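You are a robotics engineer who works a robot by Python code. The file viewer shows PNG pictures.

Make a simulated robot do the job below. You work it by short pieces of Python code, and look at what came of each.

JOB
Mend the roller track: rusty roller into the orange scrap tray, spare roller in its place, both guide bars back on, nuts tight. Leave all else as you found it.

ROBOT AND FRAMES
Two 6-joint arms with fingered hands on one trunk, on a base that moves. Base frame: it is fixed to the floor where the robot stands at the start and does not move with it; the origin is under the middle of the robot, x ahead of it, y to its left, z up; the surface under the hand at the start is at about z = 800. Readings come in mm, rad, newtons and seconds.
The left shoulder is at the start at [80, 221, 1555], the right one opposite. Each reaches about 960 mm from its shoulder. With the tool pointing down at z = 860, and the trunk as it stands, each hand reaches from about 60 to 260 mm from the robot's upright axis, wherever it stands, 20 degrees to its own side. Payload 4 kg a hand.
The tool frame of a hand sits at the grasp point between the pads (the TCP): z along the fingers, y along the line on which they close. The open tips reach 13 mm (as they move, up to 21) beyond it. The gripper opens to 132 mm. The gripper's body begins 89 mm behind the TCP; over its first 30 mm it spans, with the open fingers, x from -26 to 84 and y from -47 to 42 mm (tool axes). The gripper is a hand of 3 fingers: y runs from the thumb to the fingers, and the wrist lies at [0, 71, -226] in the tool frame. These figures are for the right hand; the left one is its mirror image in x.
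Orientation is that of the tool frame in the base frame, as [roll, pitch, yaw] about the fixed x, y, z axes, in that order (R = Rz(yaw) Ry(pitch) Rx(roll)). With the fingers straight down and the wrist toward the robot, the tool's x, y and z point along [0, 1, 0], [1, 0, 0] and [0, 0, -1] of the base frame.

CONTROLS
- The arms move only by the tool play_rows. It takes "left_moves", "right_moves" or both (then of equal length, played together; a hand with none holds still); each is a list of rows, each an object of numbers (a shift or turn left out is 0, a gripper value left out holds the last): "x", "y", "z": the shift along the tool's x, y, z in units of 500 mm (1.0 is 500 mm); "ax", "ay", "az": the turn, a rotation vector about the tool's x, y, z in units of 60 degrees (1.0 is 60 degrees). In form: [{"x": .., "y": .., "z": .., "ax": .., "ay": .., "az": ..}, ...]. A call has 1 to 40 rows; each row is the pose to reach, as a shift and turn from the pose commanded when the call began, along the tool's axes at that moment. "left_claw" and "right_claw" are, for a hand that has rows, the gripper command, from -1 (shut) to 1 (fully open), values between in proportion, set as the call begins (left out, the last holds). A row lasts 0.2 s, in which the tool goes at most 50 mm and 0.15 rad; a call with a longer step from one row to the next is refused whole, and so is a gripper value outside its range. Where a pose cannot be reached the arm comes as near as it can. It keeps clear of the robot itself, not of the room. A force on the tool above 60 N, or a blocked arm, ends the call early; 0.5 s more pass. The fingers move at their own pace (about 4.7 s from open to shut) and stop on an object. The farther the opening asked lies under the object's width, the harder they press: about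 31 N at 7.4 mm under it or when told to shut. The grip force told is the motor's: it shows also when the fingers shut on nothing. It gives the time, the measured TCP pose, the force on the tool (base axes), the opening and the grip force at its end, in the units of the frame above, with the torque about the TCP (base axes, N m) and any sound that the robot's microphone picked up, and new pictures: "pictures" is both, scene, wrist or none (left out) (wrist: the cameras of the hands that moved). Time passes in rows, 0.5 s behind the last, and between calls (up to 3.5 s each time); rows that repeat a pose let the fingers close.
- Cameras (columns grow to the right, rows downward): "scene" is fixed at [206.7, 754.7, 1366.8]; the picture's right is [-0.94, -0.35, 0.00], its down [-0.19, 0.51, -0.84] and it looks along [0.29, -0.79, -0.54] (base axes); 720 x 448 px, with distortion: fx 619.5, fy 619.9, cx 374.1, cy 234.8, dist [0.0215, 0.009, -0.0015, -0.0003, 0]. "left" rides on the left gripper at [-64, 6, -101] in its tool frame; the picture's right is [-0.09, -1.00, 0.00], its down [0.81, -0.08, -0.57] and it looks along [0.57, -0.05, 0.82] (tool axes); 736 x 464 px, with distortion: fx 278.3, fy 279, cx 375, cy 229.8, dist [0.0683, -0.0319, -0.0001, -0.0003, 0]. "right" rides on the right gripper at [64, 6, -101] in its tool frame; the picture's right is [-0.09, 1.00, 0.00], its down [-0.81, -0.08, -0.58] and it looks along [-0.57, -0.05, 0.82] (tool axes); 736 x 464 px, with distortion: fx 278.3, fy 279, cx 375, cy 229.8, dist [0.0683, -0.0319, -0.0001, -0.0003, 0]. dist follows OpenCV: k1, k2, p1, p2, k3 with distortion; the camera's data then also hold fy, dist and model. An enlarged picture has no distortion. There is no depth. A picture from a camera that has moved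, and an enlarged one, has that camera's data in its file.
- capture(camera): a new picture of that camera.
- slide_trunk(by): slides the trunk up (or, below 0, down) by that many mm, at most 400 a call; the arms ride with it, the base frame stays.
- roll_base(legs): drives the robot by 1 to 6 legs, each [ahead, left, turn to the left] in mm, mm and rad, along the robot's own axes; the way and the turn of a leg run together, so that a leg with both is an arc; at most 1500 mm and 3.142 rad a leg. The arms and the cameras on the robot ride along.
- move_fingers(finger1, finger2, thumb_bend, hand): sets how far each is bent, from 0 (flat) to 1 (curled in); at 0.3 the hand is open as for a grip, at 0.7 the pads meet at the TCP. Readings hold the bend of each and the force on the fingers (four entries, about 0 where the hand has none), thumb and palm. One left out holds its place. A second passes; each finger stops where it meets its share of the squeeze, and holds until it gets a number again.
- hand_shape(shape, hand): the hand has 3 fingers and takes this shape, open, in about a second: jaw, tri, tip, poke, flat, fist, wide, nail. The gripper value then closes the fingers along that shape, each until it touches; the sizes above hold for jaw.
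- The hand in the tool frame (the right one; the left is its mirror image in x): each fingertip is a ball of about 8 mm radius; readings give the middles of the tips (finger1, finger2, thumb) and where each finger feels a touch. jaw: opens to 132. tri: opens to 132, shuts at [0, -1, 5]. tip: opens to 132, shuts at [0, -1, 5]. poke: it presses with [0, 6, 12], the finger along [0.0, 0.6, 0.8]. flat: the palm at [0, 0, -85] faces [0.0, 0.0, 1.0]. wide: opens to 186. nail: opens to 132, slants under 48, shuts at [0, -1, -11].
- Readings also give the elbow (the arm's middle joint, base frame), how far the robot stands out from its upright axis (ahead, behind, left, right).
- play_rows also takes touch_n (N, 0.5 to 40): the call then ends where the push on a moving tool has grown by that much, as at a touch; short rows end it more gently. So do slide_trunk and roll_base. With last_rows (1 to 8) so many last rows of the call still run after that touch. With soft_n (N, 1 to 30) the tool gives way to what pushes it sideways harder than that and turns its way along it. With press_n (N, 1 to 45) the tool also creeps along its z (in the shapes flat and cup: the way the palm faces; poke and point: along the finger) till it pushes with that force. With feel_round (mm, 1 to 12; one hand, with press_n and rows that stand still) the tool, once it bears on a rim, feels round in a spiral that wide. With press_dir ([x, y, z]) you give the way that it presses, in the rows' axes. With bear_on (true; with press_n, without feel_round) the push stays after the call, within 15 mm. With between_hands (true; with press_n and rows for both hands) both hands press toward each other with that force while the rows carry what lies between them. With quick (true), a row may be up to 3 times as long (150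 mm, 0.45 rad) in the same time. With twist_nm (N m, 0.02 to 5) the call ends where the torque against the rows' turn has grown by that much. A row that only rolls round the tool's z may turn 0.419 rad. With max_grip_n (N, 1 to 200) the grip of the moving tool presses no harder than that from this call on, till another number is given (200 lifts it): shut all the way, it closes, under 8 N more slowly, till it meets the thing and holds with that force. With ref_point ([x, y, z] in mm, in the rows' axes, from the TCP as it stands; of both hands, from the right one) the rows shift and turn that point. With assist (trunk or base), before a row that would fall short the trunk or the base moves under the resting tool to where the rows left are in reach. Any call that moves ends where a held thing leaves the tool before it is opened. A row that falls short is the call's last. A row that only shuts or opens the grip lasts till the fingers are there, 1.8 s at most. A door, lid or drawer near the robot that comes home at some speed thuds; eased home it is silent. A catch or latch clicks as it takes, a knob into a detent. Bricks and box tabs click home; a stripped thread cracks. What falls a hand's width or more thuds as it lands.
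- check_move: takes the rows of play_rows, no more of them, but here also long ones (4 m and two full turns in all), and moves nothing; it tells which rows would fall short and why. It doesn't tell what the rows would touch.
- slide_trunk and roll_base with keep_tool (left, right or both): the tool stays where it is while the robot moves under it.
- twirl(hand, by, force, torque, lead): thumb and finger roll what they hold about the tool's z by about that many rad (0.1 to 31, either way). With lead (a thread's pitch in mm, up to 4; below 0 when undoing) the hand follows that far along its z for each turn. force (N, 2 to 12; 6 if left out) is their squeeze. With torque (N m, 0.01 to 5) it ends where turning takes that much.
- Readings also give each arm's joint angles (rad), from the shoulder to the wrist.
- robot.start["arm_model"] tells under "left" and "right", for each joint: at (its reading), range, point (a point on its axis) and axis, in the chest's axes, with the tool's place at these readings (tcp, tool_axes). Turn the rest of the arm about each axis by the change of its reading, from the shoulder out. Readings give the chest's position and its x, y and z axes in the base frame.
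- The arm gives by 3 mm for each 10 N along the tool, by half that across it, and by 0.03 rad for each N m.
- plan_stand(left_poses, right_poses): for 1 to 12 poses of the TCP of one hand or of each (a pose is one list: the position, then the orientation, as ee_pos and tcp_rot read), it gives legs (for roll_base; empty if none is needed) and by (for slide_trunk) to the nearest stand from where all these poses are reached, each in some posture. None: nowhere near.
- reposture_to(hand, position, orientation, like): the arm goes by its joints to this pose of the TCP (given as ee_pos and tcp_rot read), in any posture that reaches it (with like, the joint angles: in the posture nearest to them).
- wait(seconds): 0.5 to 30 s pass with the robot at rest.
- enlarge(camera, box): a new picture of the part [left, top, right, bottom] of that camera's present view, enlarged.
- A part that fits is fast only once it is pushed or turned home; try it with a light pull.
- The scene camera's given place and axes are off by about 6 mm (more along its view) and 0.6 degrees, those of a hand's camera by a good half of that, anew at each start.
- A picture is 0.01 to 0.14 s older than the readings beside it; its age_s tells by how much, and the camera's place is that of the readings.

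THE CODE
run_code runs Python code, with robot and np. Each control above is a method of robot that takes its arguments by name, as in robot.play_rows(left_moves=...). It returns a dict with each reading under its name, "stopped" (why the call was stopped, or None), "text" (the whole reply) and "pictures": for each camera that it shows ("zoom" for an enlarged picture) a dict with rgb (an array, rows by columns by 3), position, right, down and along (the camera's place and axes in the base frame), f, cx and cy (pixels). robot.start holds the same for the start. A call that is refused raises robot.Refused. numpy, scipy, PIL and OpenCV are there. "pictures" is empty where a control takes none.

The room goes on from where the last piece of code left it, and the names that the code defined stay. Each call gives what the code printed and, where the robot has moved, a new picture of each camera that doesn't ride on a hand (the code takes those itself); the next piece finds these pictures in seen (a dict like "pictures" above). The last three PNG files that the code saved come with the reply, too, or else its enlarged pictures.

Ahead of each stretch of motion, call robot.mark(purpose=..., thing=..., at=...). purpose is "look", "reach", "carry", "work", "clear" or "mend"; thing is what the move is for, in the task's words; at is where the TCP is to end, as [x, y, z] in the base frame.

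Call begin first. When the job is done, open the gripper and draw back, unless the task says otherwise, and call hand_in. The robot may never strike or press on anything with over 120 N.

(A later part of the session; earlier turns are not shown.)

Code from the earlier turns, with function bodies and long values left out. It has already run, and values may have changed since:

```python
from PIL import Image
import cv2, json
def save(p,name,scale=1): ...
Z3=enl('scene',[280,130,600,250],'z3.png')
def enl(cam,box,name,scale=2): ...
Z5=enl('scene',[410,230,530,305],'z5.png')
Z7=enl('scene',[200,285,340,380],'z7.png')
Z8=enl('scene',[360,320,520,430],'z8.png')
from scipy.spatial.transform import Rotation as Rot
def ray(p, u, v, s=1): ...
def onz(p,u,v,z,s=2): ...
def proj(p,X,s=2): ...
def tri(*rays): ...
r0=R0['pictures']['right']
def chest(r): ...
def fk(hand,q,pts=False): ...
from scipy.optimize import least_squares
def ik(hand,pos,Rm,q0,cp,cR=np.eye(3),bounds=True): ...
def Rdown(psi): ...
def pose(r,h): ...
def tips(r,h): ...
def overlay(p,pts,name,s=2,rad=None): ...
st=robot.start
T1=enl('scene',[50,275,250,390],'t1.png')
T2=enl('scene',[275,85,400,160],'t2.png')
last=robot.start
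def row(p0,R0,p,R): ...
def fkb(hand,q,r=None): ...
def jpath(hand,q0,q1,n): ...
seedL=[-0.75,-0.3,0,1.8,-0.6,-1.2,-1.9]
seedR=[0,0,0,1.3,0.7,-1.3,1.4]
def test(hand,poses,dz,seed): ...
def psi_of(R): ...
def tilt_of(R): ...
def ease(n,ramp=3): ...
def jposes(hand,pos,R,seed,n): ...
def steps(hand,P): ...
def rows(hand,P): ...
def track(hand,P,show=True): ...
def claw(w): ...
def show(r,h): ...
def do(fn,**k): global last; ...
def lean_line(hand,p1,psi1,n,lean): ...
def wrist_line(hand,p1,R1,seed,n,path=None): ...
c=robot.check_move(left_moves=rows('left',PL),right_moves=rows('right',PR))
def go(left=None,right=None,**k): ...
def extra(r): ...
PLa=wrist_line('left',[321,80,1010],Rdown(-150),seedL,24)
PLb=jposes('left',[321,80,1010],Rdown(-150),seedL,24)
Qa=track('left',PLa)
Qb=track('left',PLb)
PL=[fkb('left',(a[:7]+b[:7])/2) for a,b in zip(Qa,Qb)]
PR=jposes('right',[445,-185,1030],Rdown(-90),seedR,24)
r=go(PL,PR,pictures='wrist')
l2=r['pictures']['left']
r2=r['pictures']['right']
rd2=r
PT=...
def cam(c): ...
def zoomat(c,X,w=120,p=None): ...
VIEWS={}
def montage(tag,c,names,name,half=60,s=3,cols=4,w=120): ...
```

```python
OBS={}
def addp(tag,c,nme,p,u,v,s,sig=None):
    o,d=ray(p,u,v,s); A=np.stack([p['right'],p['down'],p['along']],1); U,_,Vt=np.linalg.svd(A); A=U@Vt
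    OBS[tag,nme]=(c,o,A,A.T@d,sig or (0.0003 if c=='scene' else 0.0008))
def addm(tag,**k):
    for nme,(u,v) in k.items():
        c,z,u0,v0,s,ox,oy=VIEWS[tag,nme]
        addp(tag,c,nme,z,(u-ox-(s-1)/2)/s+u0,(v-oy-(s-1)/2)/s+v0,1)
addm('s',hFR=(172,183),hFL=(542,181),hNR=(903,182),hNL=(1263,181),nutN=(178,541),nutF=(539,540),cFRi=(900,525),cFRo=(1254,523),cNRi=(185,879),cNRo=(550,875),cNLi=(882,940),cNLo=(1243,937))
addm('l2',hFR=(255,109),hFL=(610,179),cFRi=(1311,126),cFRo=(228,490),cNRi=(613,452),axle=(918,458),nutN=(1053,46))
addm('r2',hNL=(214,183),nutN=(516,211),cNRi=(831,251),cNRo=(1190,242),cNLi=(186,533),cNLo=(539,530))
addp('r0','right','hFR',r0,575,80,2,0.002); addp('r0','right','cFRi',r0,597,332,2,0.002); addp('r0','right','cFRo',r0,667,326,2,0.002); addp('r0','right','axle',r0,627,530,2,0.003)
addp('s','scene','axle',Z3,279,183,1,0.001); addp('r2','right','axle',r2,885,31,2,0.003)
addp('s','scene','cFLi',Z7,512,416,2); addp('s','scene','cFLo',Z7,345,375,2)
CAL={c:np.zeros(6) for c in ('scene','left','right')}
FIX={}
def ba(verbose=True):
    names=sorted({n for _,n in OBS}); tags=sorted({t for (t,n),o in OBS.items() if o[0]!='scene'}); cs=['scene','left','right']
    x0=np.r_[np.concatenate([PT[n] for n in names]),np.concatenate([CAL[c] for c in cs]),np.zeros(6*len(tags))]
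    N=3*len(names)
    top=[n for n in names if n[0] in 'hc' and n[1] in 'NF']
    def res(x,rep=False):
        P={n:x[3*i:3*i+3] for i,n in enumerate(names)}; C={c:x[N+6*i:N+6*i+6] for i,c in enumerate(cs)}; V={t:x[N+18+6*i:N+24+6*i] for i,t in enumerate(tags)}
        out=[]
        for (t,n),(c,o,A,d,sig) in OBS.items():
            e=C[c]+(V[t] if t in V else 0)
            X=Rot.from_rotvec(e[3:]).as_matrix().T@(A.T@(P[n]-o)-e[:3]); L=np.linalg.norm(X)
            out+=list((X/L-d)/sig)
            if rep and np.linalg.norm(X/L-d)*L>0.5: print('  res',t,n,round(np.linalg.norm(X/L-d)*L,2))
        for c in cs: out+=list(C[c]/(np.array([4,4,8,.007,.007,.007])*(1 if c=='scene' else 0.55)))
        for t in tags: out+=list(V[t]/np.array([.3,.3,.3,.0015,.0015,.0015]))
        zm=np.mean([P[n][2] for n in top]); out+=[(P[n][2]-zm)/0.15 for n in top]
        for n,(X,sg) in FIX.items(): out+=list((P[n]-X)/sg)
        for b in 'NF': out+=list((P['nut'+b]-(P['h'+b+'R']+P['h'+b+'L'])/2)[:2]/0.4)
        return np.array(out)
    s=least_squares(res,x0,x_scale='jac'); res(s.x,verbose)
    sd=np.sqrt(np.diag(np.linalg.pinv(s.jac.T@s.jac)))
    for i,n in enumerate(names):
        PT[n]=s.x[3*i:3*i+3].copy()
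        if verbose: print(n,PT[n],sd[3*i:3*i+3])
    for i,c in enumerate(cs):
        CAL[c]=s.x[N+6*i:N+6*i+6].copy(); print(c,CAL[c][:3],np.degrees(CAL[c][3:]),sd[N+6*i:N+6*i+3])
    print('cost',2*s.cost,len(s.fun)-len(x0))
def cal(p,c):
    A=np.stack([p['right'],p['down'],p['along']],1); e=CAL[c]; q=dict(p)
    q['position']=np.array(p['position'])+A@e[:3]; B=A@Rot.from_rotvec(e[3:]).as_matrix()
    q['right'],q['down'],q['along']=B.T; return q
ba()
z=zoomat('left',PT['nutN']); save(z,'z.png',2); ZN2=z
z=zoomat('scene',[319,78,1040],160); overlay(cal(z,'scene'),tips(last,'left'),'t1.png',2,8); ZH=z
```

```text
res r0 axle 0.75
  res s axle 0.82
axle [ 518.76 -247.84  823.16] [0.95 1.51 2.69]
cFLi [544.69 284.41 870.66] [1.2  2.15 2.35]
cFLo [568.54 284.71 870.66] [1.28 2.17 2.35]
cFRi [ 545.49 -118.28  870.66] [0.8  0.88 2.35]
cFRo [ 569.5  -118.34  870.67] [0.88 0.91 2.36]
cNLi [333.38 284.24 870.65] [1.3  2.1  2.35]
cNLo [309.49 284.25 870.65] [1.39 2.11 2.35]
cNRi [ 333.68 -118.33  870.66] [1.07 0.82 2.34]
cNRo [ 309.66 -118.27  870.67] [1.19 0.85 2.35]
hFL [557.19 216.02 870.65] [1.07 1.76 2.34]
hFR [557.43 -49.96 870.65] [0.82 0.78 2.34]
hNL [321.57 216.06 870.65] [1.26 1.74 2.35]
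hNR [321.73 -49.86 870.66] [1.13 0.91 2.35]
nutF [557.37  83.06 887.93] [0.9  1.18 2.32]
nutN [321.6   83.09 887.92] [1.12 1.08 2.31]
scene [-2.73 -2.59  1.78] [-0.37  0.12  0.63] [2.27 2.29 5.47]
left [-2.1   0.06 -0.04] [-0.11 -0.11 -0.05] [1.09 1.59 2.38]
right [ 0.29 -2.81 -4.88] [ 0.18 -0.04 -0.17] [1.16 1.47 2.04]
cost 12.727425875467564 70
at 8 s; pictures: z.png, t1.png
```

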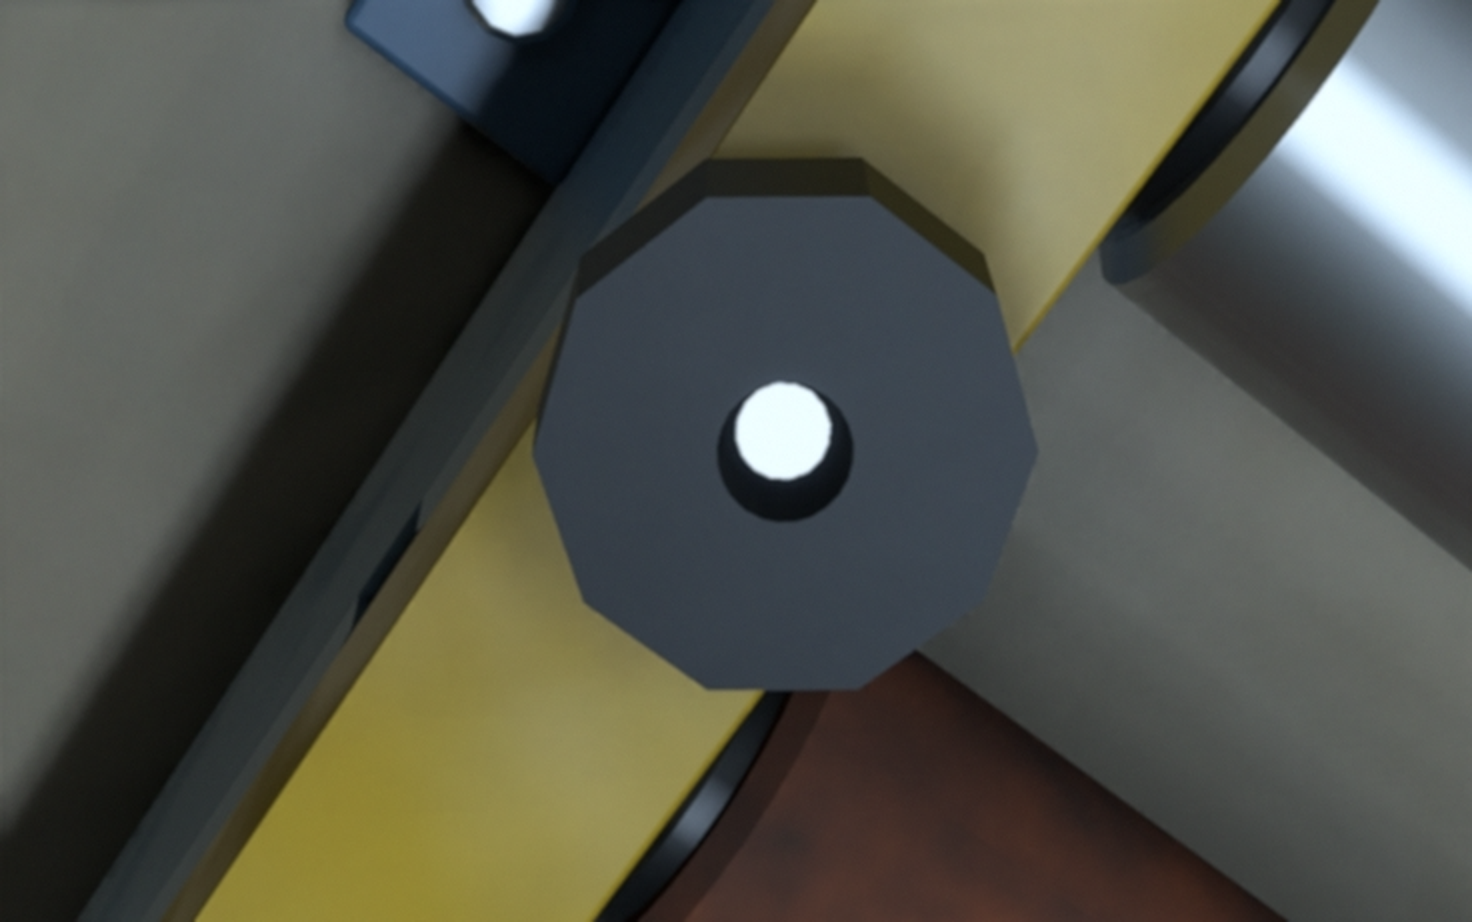

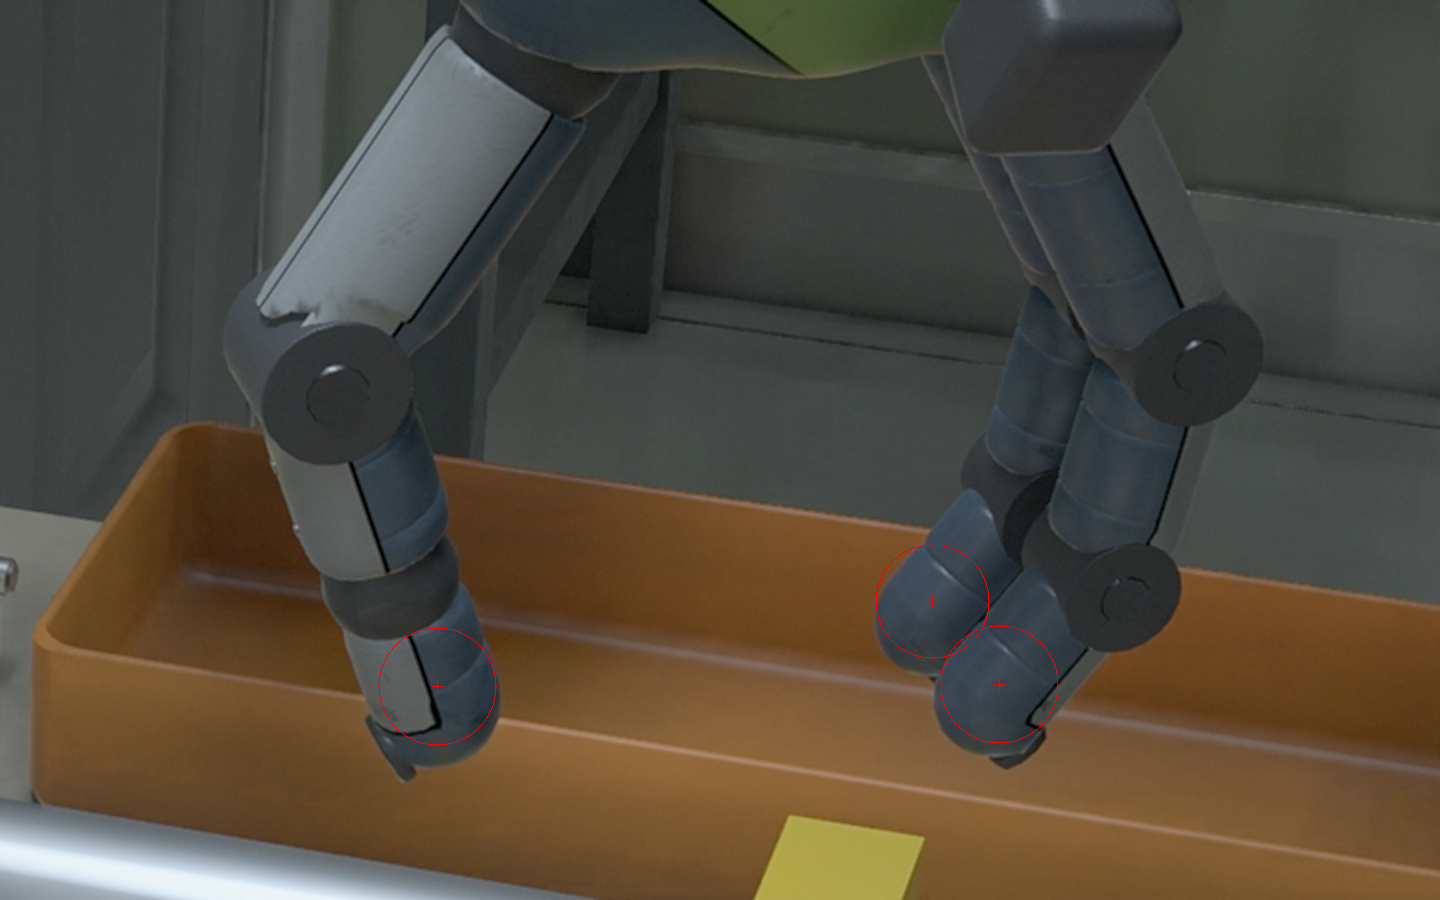

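```python
addp('l2','left','nutN',ZN2,785,451,2)
def addtip(nme,X,p,u,v,c='scene',tag='s'):
    PT[nme]=X.copy(); FIX[nme]=(X.copy(),0.7); addp(tag,c,nme,p,u,v,2,0.0006)
tl=tips(rd2,'left'); print(proj(cal(ZH,'scene'),tl))
addtip('t1',tl[0],ZH,994,694); addtip('t2',tl[1],ZH,934,613); addtip('t3',tl[2],ZH,433,700)
tl=tips(st,'left'); print(proj(cal(T1,'scene'),tl))
addtip('t4',tl[0],T1,329,373); addtip('t5',tl[1],T1,214,476); addtip('t6',tl[2],T1,1177,679)
tl=tips(st,'right'); print(proj(cal(T2,'scene'),tl))
addtip('t7',tl[0],T2,203,570); addtip('t8',tl[1],T2,274,511); addtip('t9',tl[2],T2,1190,677)
ba()
r=do(robot.slide_trunk,by=-70); show(r,'left'); show(r,'right'); extra(r); rd3=r
l3=cam('left'); r3=cam('right')
montage('l3','left',['hFR','hFL','nutN','cFRi','cFRo','cNRi','axle','hNR'],'m2.png',half=90,s=2)
montage('r3','right',['hNL','nutN','cNRi','cNRo','cNLi','cNLo','hNR'],'m3.png',half=90,s=2)
save(l3,'l1.png',2)
```

```text
[[998.79 684.05]
 [932.49 600.68]
 [436.95 686.36]]
[[ 354.99  341.24]
 [ 238.78  444.5 ]
 [1210.18  640.41]]
[[ 212.    555.65]
 [ 289.09  486.93]
 [1204.95  652.89]]
  res r0 axle 0.68
  res s axle 0.95
  res r2 axle 0.75
  res s t9 0.56
axle [ 517.63 -246.63  827.25] [0.71 1.13 1.04]
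cFLi [543.33 281.18 874.06] [0.61 0.69 0.62]
cFLo [567.04 281.41 874.06] [0.64 0.7  0.62]
cFRi [ 544.32 -118.49  874.06] [0.5  0.76 0.62]
cFRo [ 568.15 -118.58  874.09] [0.52 0.78 0.62]
cNLi [333.53 281.58 874.05] [0.5  0.71 0.62]
cNLo [309.85 281.66 874.05] [0.51 0.72 0.62]
cNRi [ 333.89 -117.61  874.05] [0.46 0.67 0.6 ]
cNRo [ 310.1  -117.54  874.06] [0.5  0.68 0.61]
hFL [555.73 213.34 874.06] [0.53 0.62 0.61]
hFR [556.17 -50.72 874.04] [0.48 0.69 0.61]
hNL [321.85 214.04 874.04] [0.47 0.71 0.62]
hNR [322.09 -49.62 874.05] [0.48 0.84 0.62]
nutF [555.98  81.32 891.23] [0.49 0.71 0.69]
nutN [321.95  82.17 891.19] [0.41 0.66 0.63]
t1 [ 281.41   69.82 1004.04] [0.48 0.66 0.53]
t2 [ 293.4    48.65 1003.8 ] [0.48 0.66 0.53]
t3 [ 351.9    97.3  1004.97] [0.47 0.65 0.52]
t4 [650.72 387.82 942.17] [0.58 0.55 0.56]
t5 [650.96 410.72 942.14] [0.59 0.55 0.57]
t6 [502.25 400.45 943.15] [0.53 0.55 0.58]
t7 [ 671.3  -107.4   941.53] [0.56 0.64 0.56]
t8 [ 671.09 -131.55  941.57] [0.56 0.65 0.57]
t9 [ 522.8  -119.53  942.05] [0.52 0.65 0.55]
scene [-0.02 -4.5   8.  ] [-0.29  0.02  0.76] [1.24 1.03 1.04]
left [-2.8   1.27  0.18] [-0.26 -0.06  0.04] [0.83 0.82 1.  ]
right [-1.25 -1.21 -5.62] [ 0.14 -0.   -0.18] [0.82 1.   1.15]
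cost 28.902017886018566 97
left t 9.8 pos [318.3  77.7 939.8] psi -149.64 ztool [2. 1.] F [-1.0, -1.1, -0.5] T [-0.02, -0.02, -0.02] w 57.3 g 0.1 stop None
    tips [[-12.2, 37.1, 4.8], [12.5, 36.9, 4.8], [0.0, -38.1, 3.9]] ff [0.0, 0.0, 0.0, 0.1, 0.1, 0.0] q [-0.79 -0.34  0.    2.16 -0.68 -1.61 -1.92] chest [2.5, 0.1, 1483.6]
right t 9.8 pos [ 443.9 -183.7  962.2] psi -90.11 ztool [3. 6.] F [0.4, -2.1, 0.2] T [0.0, -0.04, -0.02] w 51.9 g 0.0 stop None
    tips [[12.0, 33.6, 5.2], [-12.7, 34.1, 5.6], [-0.4, -35.7, 3.5]] ff [0.1, 0.1, 0.0, 0.1, 0.1, 0.1] q [ 0.1  -0.03  0.    1.94  0.74 -1.89  1.73] chest [2.5, 0.1, 1483.6]
at 10 s; pictures: scene, m2.png, m3.png, l1.png
```

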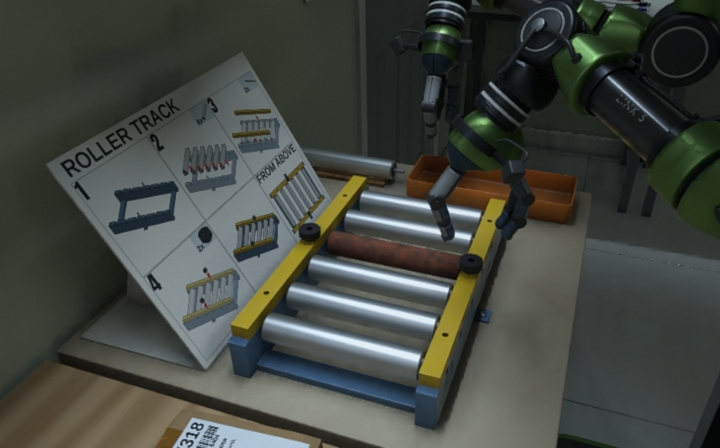

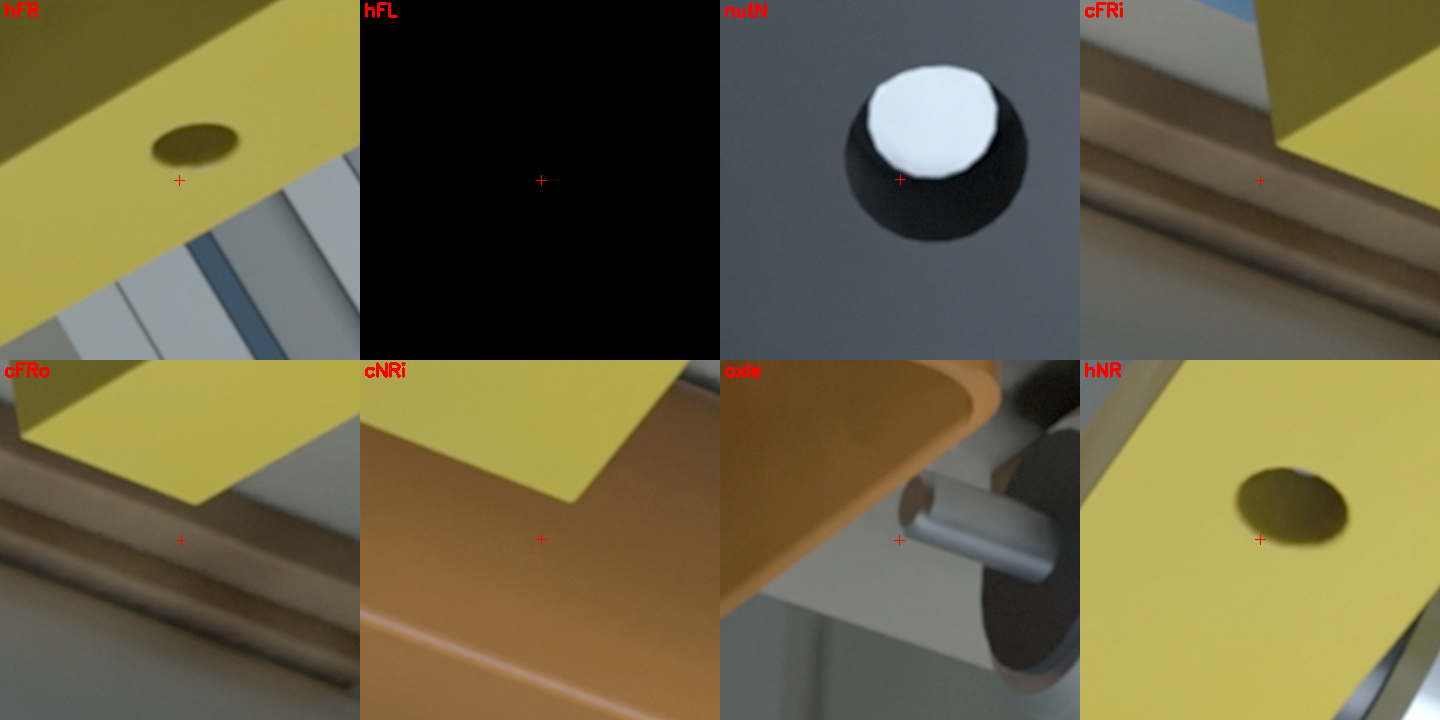

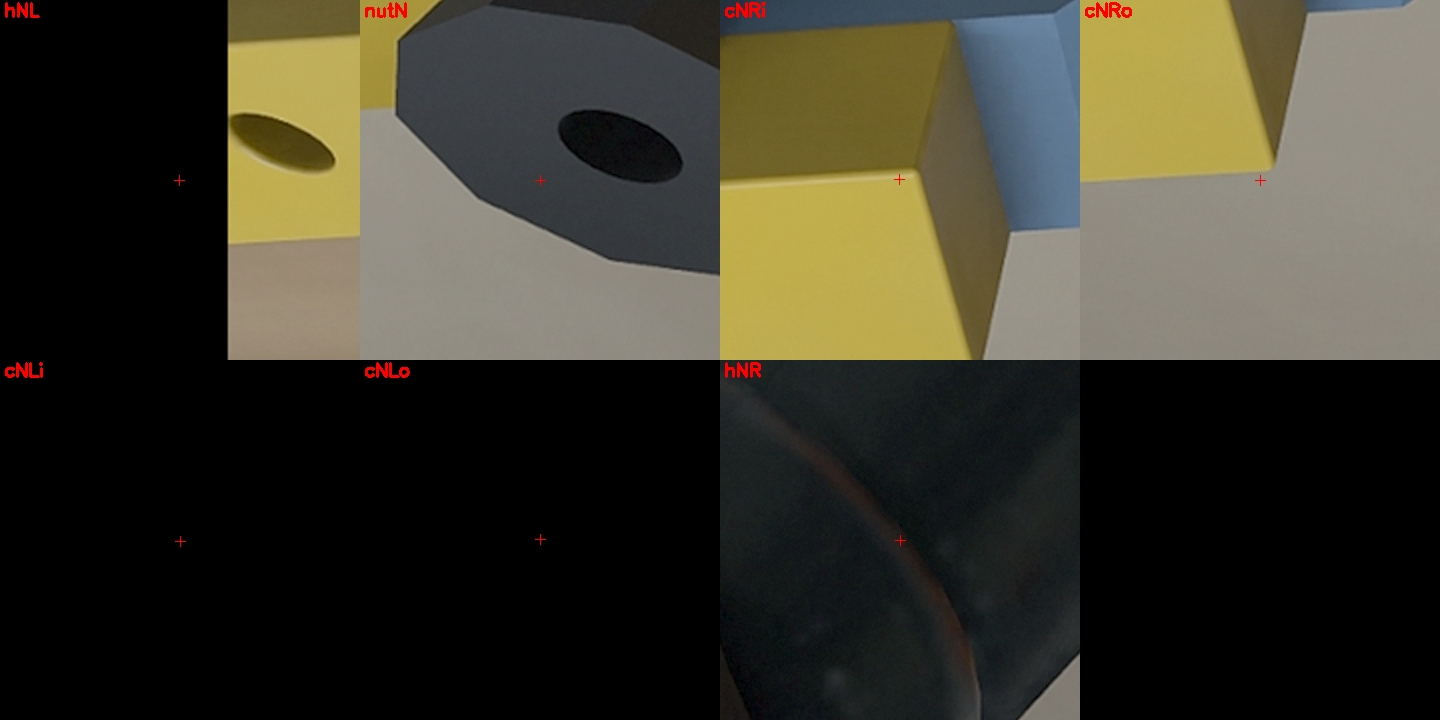

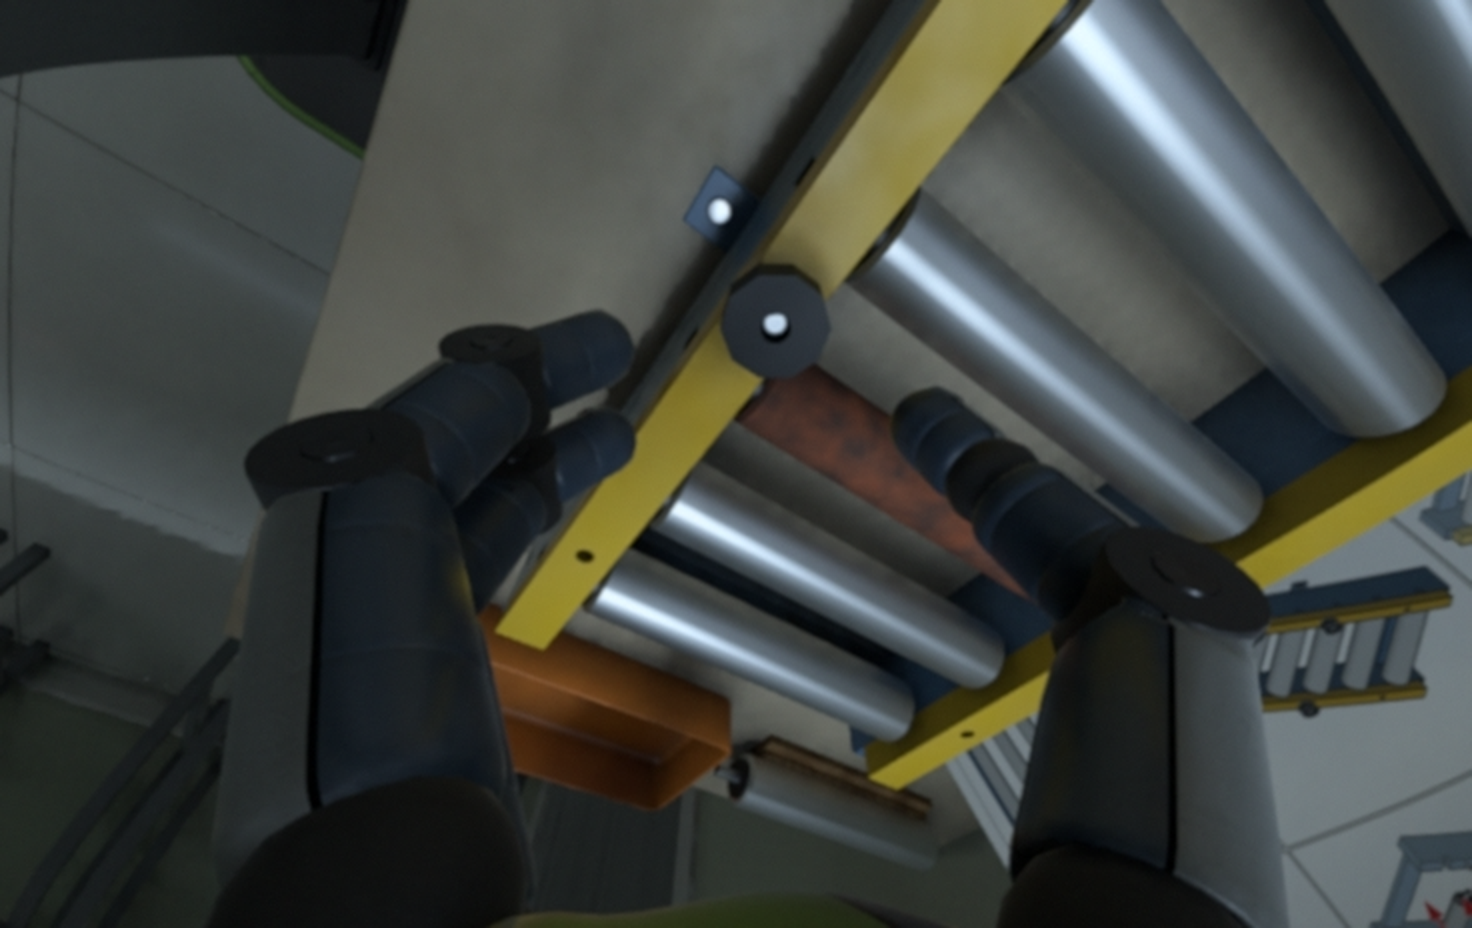

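```python
addm('l3',hFR=(195,145),nutN=(936,153),cFRi=(1277,145),cFRo=(196,505),cNRi=(572,503),axle=(917,505),hNR=(1291,508))
addm('r3',hNL=(282,143),nutN=(620,146),cNRi=(918,171),cNRo=(1274,169))
PT['studN']=np.array([322,82,884.]); addp('l2','left','studN',ZN2,783,430,2); VIEWS['l3','studN']=VIEWS['l3','nutN']; addm('l3',studN=(932,114))
import inspect
VN=np.array([.6,.6,.6,.002,.002,.002])
def ba(verbose=True):
    names=sorted({n for _,n in OBS}); tags=sorted({t for (t,n),o in OBS.items() if o[0]!='scene'}); cs=['scene','left','right']
    x0=np.r_[np.concatenate([PT[n] for n in names]),np.concatenate([CAL[c] for c in cs]),np.zeros(6*len(tags))]
    N=3*len(names)
    top=[n for n in names if n[0] in 'hc' and n[1] in 'NF']
    def res(x,rep=False):
        P={n:x[3*i:3*i+3] for i,n in enumerate(names)}; C={c:x[N+6*i:N+6*i+6] for i,c in enumerate(cs)}; V={t:x[N+18+6*i:N+24+6*i] for i,t in enumerate(tags)}
        out=[]; cache={}
        for (t,n),(c,o,A,d,sig) in OBS.items():
            if t not in cache:
                e=C[c]+(V[t] if t in V else 0); cache[t]=(e[:3],Rot.from_rotvec(e[3:]).as_matrix().T)
            X=cache[t][1]@(A.T@(P[n]-o)-cache[t][0]); L=np.linalg.norm(X)
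            out+=list((X/L-d)/sig)
            if rep and np.linalg.norm(X/L-d)*L>0.5: print('  res',t,n,round(np.linalg.norm(X/L-d)*L,2))
        for c in cs: out+=list(C[c]/(np.array([4,4,8,.007,.007,.007])*(1 if c=='scene' else 0.55)))
        for t in tags: out+=list(V[t]/VN)
        zm=np.mean([P[n][2] for n in top]); out+=[(P[n][2]-zm)/0.15 for n in top]
        for n,(X,sg) in FIX.items(): out+=list((P[n]-X)/1.3)
        for b in 'NF':
            out+=list((P['nut'+b]-(P['h'+b+'R']+P['h'+b+'L'])/2)[:2]/0.4)
            if 'stud'+b in P: out+=list((P['nut'+b]-P['stud'+b])[:2]/0.05)
        return np.array(out)
    s=least_squares(res,x0,x_scale='jac'); res(s.x,verbose)
    sd=np.sqrt(np.diag(np.linalg.pinv(s.jac.T@s.jac)))
    for i,n in enumerate(names):
        PT[n]=s.x[3*i:3*i+3].copy()
        if verbose and n not in FIX: print(n,PT[n],sd[3*i:3*i+3])
    for i,c in enumerate(cs):
        CAL[c]=s.x[N+6*i:N+6*i+6].copy(); print(c,CAL[c][:3],np.degrees(CAL[c][3:]),sd[N+6*i:N+6*i+3])
    for i,t in enumerate(tags):
        VOFF[t]=s.x[N+18+6*i:N+24+6*i].copy(); print(t,VOFF[t][:3],VOFF[t][3:]*1000)
    print('cost',2*s.cost,len(s.fun)-len(x0))
VOFF={}
ba()
def onx(p,u,v,x,s=2):
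    o,d=ray(p,u,v,s); return o+d*(x-o[0])/d[0]
def ony(p,u,v,y,s=2):
    o,d=ray(p,u,v,s); return o+d*(y-o[1])/d[1]
c5=cal(Z5,'scene'); c8=cal(Z8,'scene'); c7=cal(Z7,'scene'); zt=PT['nutN'][2]
a=onz(c5,751,449,zt); print('nut corner',a,np.linalg.norm(a-PT['nutN']),'head bottom',ony(c5,747,531,a[1]),'hole r',np.linalg.norm(onz(c5,696,360,zt)-onz(c5,774,364,zt))/2)
print('bar bottom',ony(c8,713,569,PT['cNLo'][1]),'rail end', onx(c8,520,590,PT['cNLi'][0]),onx(c8,512,857,PT['cNLi'][0]), onx(c7,490,586,PT['cFLi'][0]),onx(c7,538,885,PT['cFLi'][0]),onx(c7,498,632,PT['cFLi'][0]))
print('pin hole d',np.linalg.norm(onz(c8,735,119,PT['hNL'][2])-onz(c8,790,123,PT['hNL'][2])))
```

```text
res r0 axle 0.85
  res s axle 0.9
  res r2 axle 0.67
axle [ 517.9  -247.07  826.9 ] [0.79 1.18 1.06]
cFLi [543.48 281.34 873.89] [0.77 0.86 0.78]
cFLo [567.18 281.59 873.89] [0.8  0.87 0.78]
cFRi [ 544.54 -118.6   873.9 ] [0.59 0.85 0.78]
cFRo [ 568.39 -118.72  873.92] [0.61 0.87 0.78]
cNLi [333.67 281.62 873.89] [0.7  0.85 0.78]
cNLo [309.98 281.68 873.9 ] [0.71 0.87 0.78]
cNRi [ 334.   -117.91  873.88] [0.6  0.76 0.76]
cNRo [ 310.19 -117.76  873.92] [0.65 0.77 0.77]
hFL [555.88 213.43 873.88] [0.66 0.75 0.77]
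hFR [556.33 -50.7  873.88] [0.58 0.78 0.77]
hNL [321.98 213.94 873.86] [0.65 0.83 0.78]
hNR [322.18 -49.89 873.89] [0.58 0.83 0.78]
nutF [556.15  81.39 891.06] [0.59 0.8  0.83]
nutN [322.09  81.98 891.01] [0.56 0.75 0.78]
studN [322.09  81.98 886.31] [0.56 0.75 0.91]
scene [-0.62 -4.55  7.76] [-0.3   0.05  0.72] [1.55 1.17 1.62]
left [-1.9   1.16 -0.43] [-0.24 -0.1  -0.02] [0.86 0.84 1.12]
right [-0.36 -0.89 -6.02] [ 0.13 -0.05 -0.23] [0.93 1.01 1.23]
l2 [-0.67  0.4   0.48] [-0.45 -0.39  0.17]
l3 [ 0.52 -0.32 -0.48] [-0.69 -0.08 -0.26]
r0 [-0.36 -0.14 -0.08] [ 0.86 -0.65 -0.11]
r2 [-0.26 -0.25  0.32] [1.05 0.58 0.41]
r3 [ 0.59  0.32 -0.35] [-1.29 -0.15 -1.39]
cost 31.953629794073663 135
nut corner [316.81  97.26 891.01] 16.164334952791073 head bottom [316.4   97.26 880.1 ] hole r 4.229813987440001
bar bottom [310.18 281.68 856.36] rail end [333.67 292.01 854.44] [333.67 290.85 800.21] [543.48 291.55 854.32] [543.48 291.99 802.06] [543.48 291.49 846.42]
pin hole d 7.759759820983806
at 10 s; pictures: none, as the robot has not moved
```

```python
EST={}
def blend(a,b,w):
    return a[0]+(b[0]-a[0])*w, a[1]@Rot.from_rotvec(w*Rot.from_matrix(a[1].T@b[1]).as_rotvec()).as_matrix()
for h in ('left','right'):
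    a=pose(rd2,h); EST[h]=blend((a[0]-[0,0,70],a[1]),pose(rd3,h),0.5)
def rows(hand,P):
    p0,R0_=EST[hand]; return [row(p0,R0_,p,R) for p,R in P]
def steps(hand,P):
    Q=[EST[hand]]+P
    return max(np.linalg.norm(a[0]-b[0]) for a,b in zip(Q,Q[1:])),max(Rot.from_matrix(a[1].T@b[1]).magnitude() for a,b in zip(Q,Q[1:]))
def go(left=None,right=None,w=0.4,**k):
    a={}; PP={'left':left,'right':right}
    for h in PP:
        if PP[h] is not None: a[h+'_moves']=rows(h,PP[h])
    c=robot.check_move(**a)
    assert 'every row is in reach' in c['text'],c['text']
    r=do(robot.play_rows,**a,**k)
    for h in PP:
        if PP[h] is not None:
            special=r['stopped'] or 'out of reach' in r['text'] or any(x in k for x in('press_n','soft_n'))
            e=(np.array(PP[h][-1][0],float),PP[h][-1][1])
            EST[h]=pose(r,h) if special else blend(e,pose(r,h),w)
            show(r,h)
    extra(r); return r
def line(hand,p1,R1,n,start=None,ramp=2):
    p0,R0_=start or EST[hand]; return [blend((p0,R0_),(np.array(p1,float),R1),t) for t in ease(n,ramp)]
R=Rdown(-150); tgt=np.array([322.1,82.0,891.3])-R[:,1]*0.5
P=line('left',tgt,R,6)
P=[(np.r_[p[:2]+(tgt[:2]-p[:2])*min(1,(i+1)/4),p[2]],Rr) for i,(p,Rr) in enumerate(P)]
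r=go(P,left_claw=claw(42),pictures='wrist')
save(r['pictures']['left'],'l1.png',2)
z=zoomat('scene',PT['nutN']); overlay(cal(z,'scene'),tips(last,'left'),'t1.png',2,8)
z=zoomat('left',PT['nutN'],240); overlay(cal(z,'left'),list(tips(last,'left'))+[PT['nutN']],'t2.png',2,8); ZN4=z
```

```text
left t 11.4 pos [323.8  81.6 891.2] psi -150.22 ztool [-1.  3.] F [0.2, 0.5, -0.7] T [-0.01, 0.03, -0.02] w 42.5 g 0.0 stop None
    tips [[-11.7, 28.9, 4.9], [12.0, 28.9, 5.3], [-0.3, -30.3, 3.7]] ff [0.0, 0.0, 0.0, 0.1, 0.1, 0.0] q [-0.77 -0.35  0.    2.03 -0.67 -1.48 -1.86] chest [2.2, 0.2, 1483.9]
   >> left joints allow a turn about the tool's z of: [0.873, -0.698]
at 11 s; pictures: scene, l1.png, t1.png, t2.png
```

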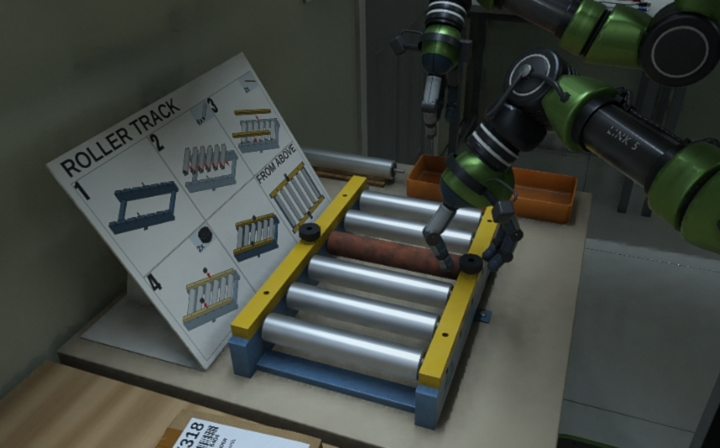

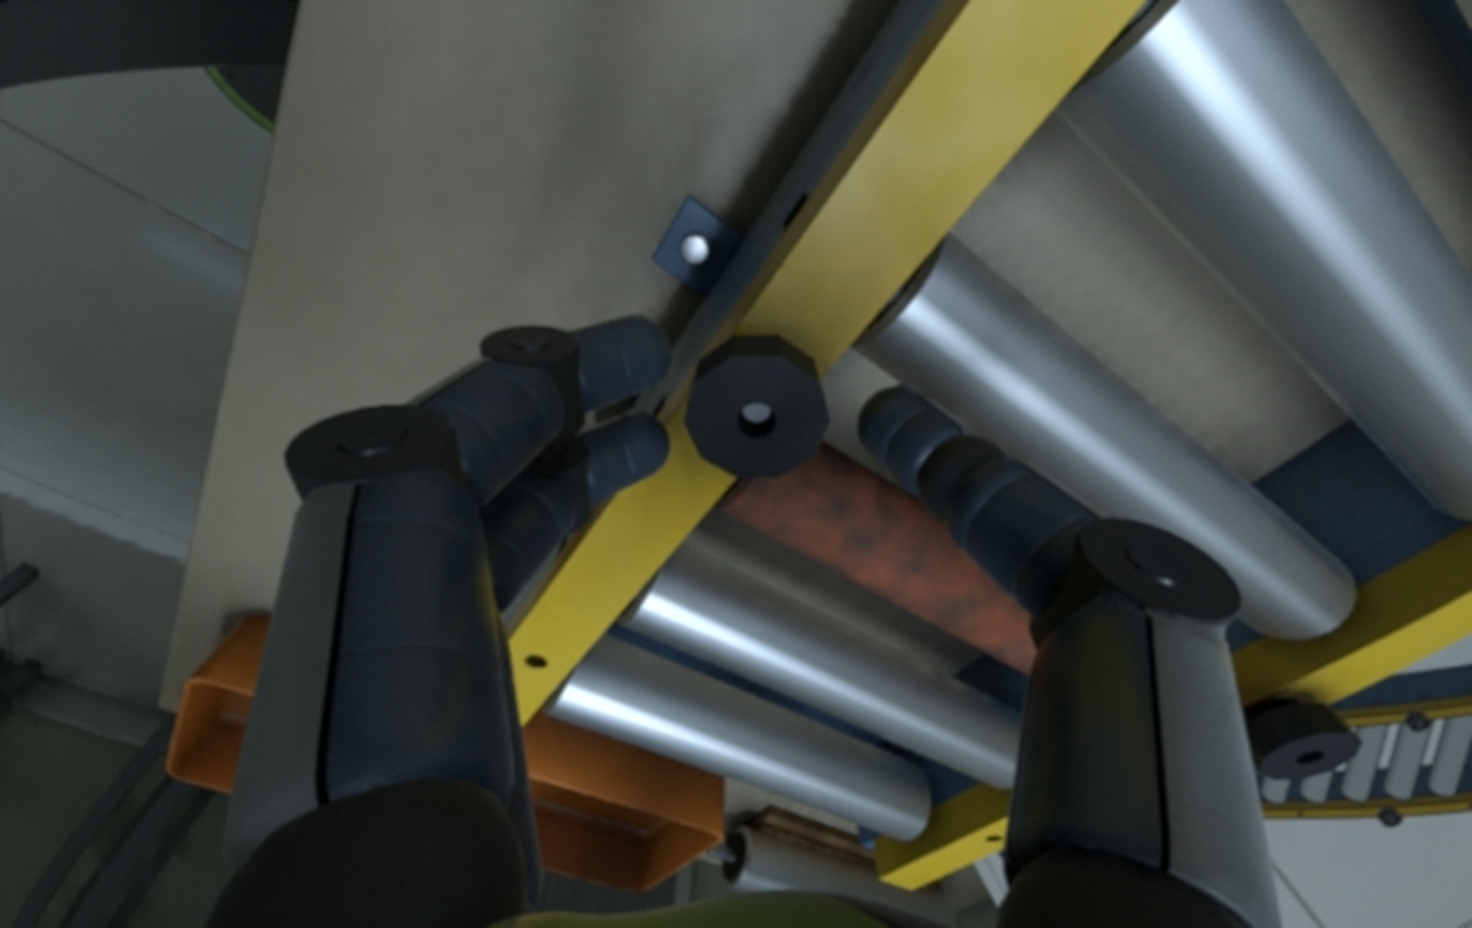

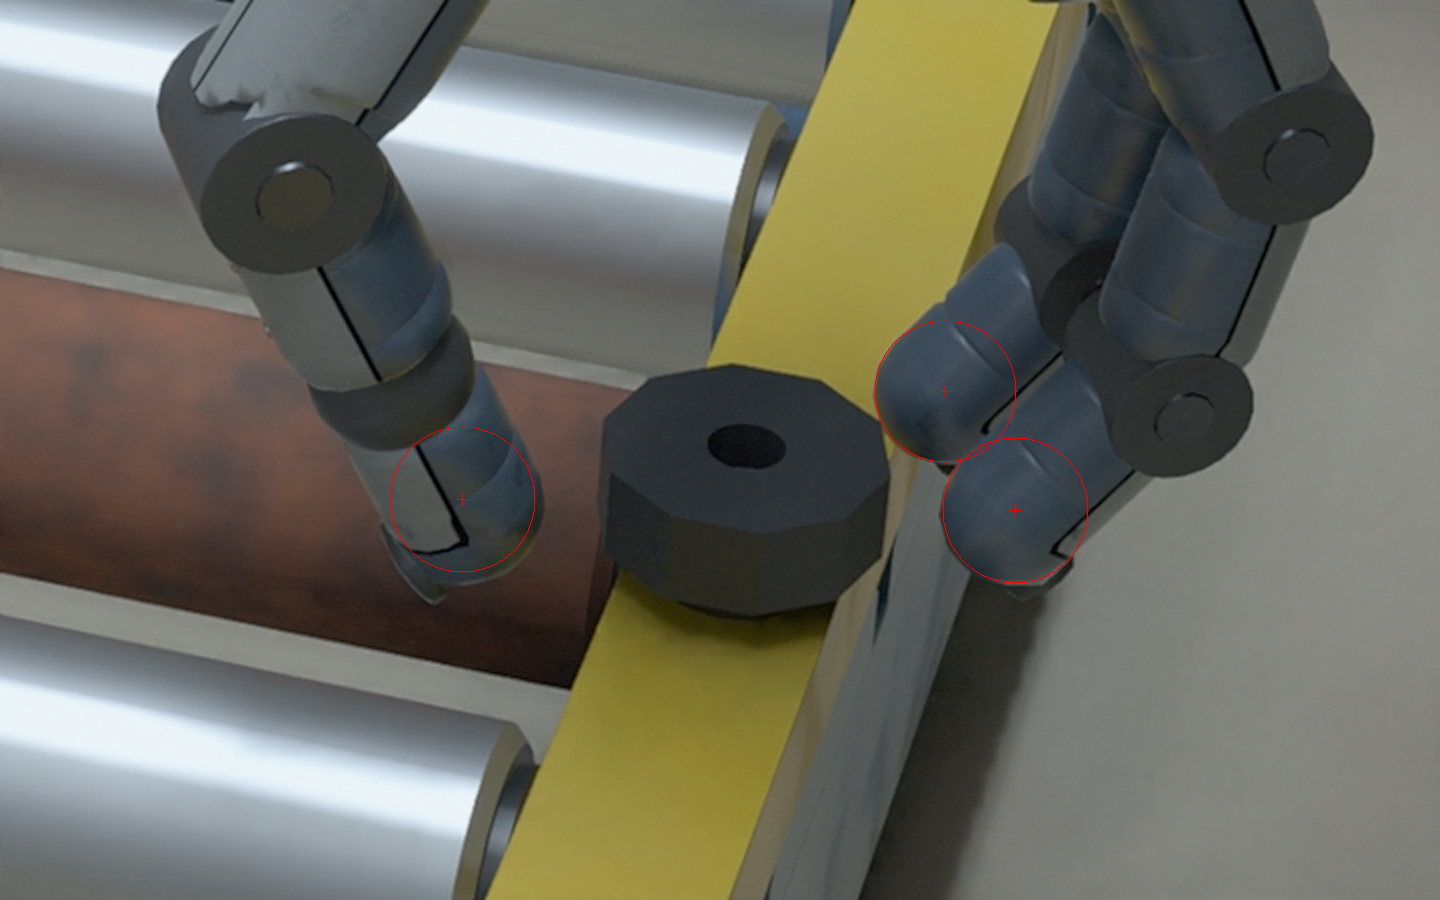

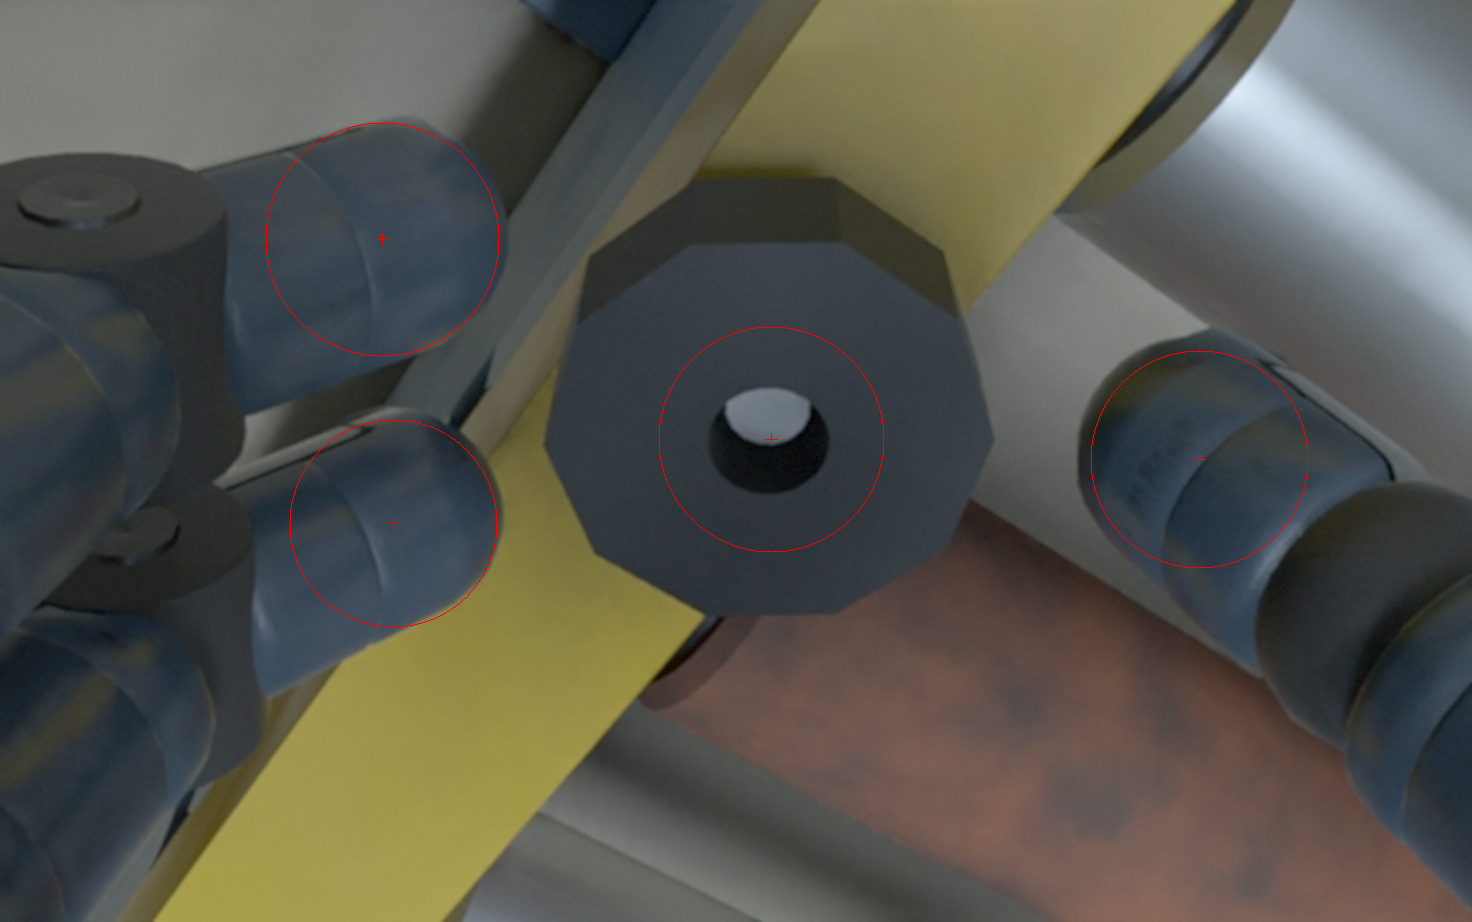

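```python
rd4=last; addp('l4','left','nutN',ZN4,769,440,2)
robot.mark(purpose='work',thing='nut of the near guide bar',at=[322.5,82.2,903])
r=do(robot.twirl,hand='left',by=-6.28,force=10,lead=-1.5)
print(r['text'])
z=zoomat('scene',PT['nutN']); overlay(cal(z,'scene'),[PT['nutN']+[0,0,d] for d in (0,2,4)],'t1.png',2); ZS=z
z=zoomat('left',PT['nutN'],240); overlay(cal(z,'left'),list(tips(last,'left'))+[PT['nutN']],'t2.png',2,8)
```

```text
clock: 77.3
left_ee_pos: [321.2, 81.7, 892.7]
left_tcp_rot: [-3.139, -0.009, -0.718]
left_wrist_force: [-0.3, -0.4, 0.3]
left_mean force: [0.62, -0.16, -0.68]
left_torque: [-0.01, 0.01, 0.01]
left_gripper_width: 32.5
left_gripper_force: 0.1
left_shape: tip
left_bend: [0.59, 0.6, 0.6]
left_finger forces: [0.0, 0.0, 0.0, 0.0, 0.0, 0.0]
left_fingertips: [[-11.7, 25.8, 5.7], [11.4, 24.5, 5.0], [0.0, -25.9, 4.9]]
left_joint angles: [-0.782, -0.302, 0.0, 1.993, -0.705, -1.695, -1.592]
left_elbow: [27.1, 275.4, 1114.8]
right_ee_pos: [443.8, -183.3, 961.9]
right_tcp_rot: [-3.136, -0.003, -0.002]
right_wrist_force: [0.3, -0.2, 0.8]
right_mean force: [-0.22, -0.12, 0.05]
right_torque: [0.02, 0.02, 0.01]
right_gripper_width: 51.9
right_gripper_force: 0.1
right_shape: jaw
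right_bend: [0.54, 0.54, 0.54]
right_finger forces: [0.1, 0.1, 0.0, 0.1, 0.1, 0.1]
right_fingertips: [[12.0, 33.6, 5.2], [-12.7, 34.1, 5.6], [-0.4, -35.7, 3.5]]
right_joint angles: [0.096, -0.028, 0.0, 1.941, 0.744, -1.887, 1.728]
right_elbow: [107.6, -221.5, 1109.2]
trunk travel left (down, up): [-737.0, 103.0]
robot x, y, heading: [1.6, -0.1, -0.002]
stands out: [532.0, 290.0, 347.0, 315.0]
chest position: [2.3, 0.1, 1483.9]
chest axes: [[1.0, 0.0, -0.0013], [0.0, 1.0, 0.0002], [0.0013, -0.0002, 1.0]]
fingers rolled: -6.283
strokes: 8
at 77 s; pictures: scene, t1.png, t2.png
```

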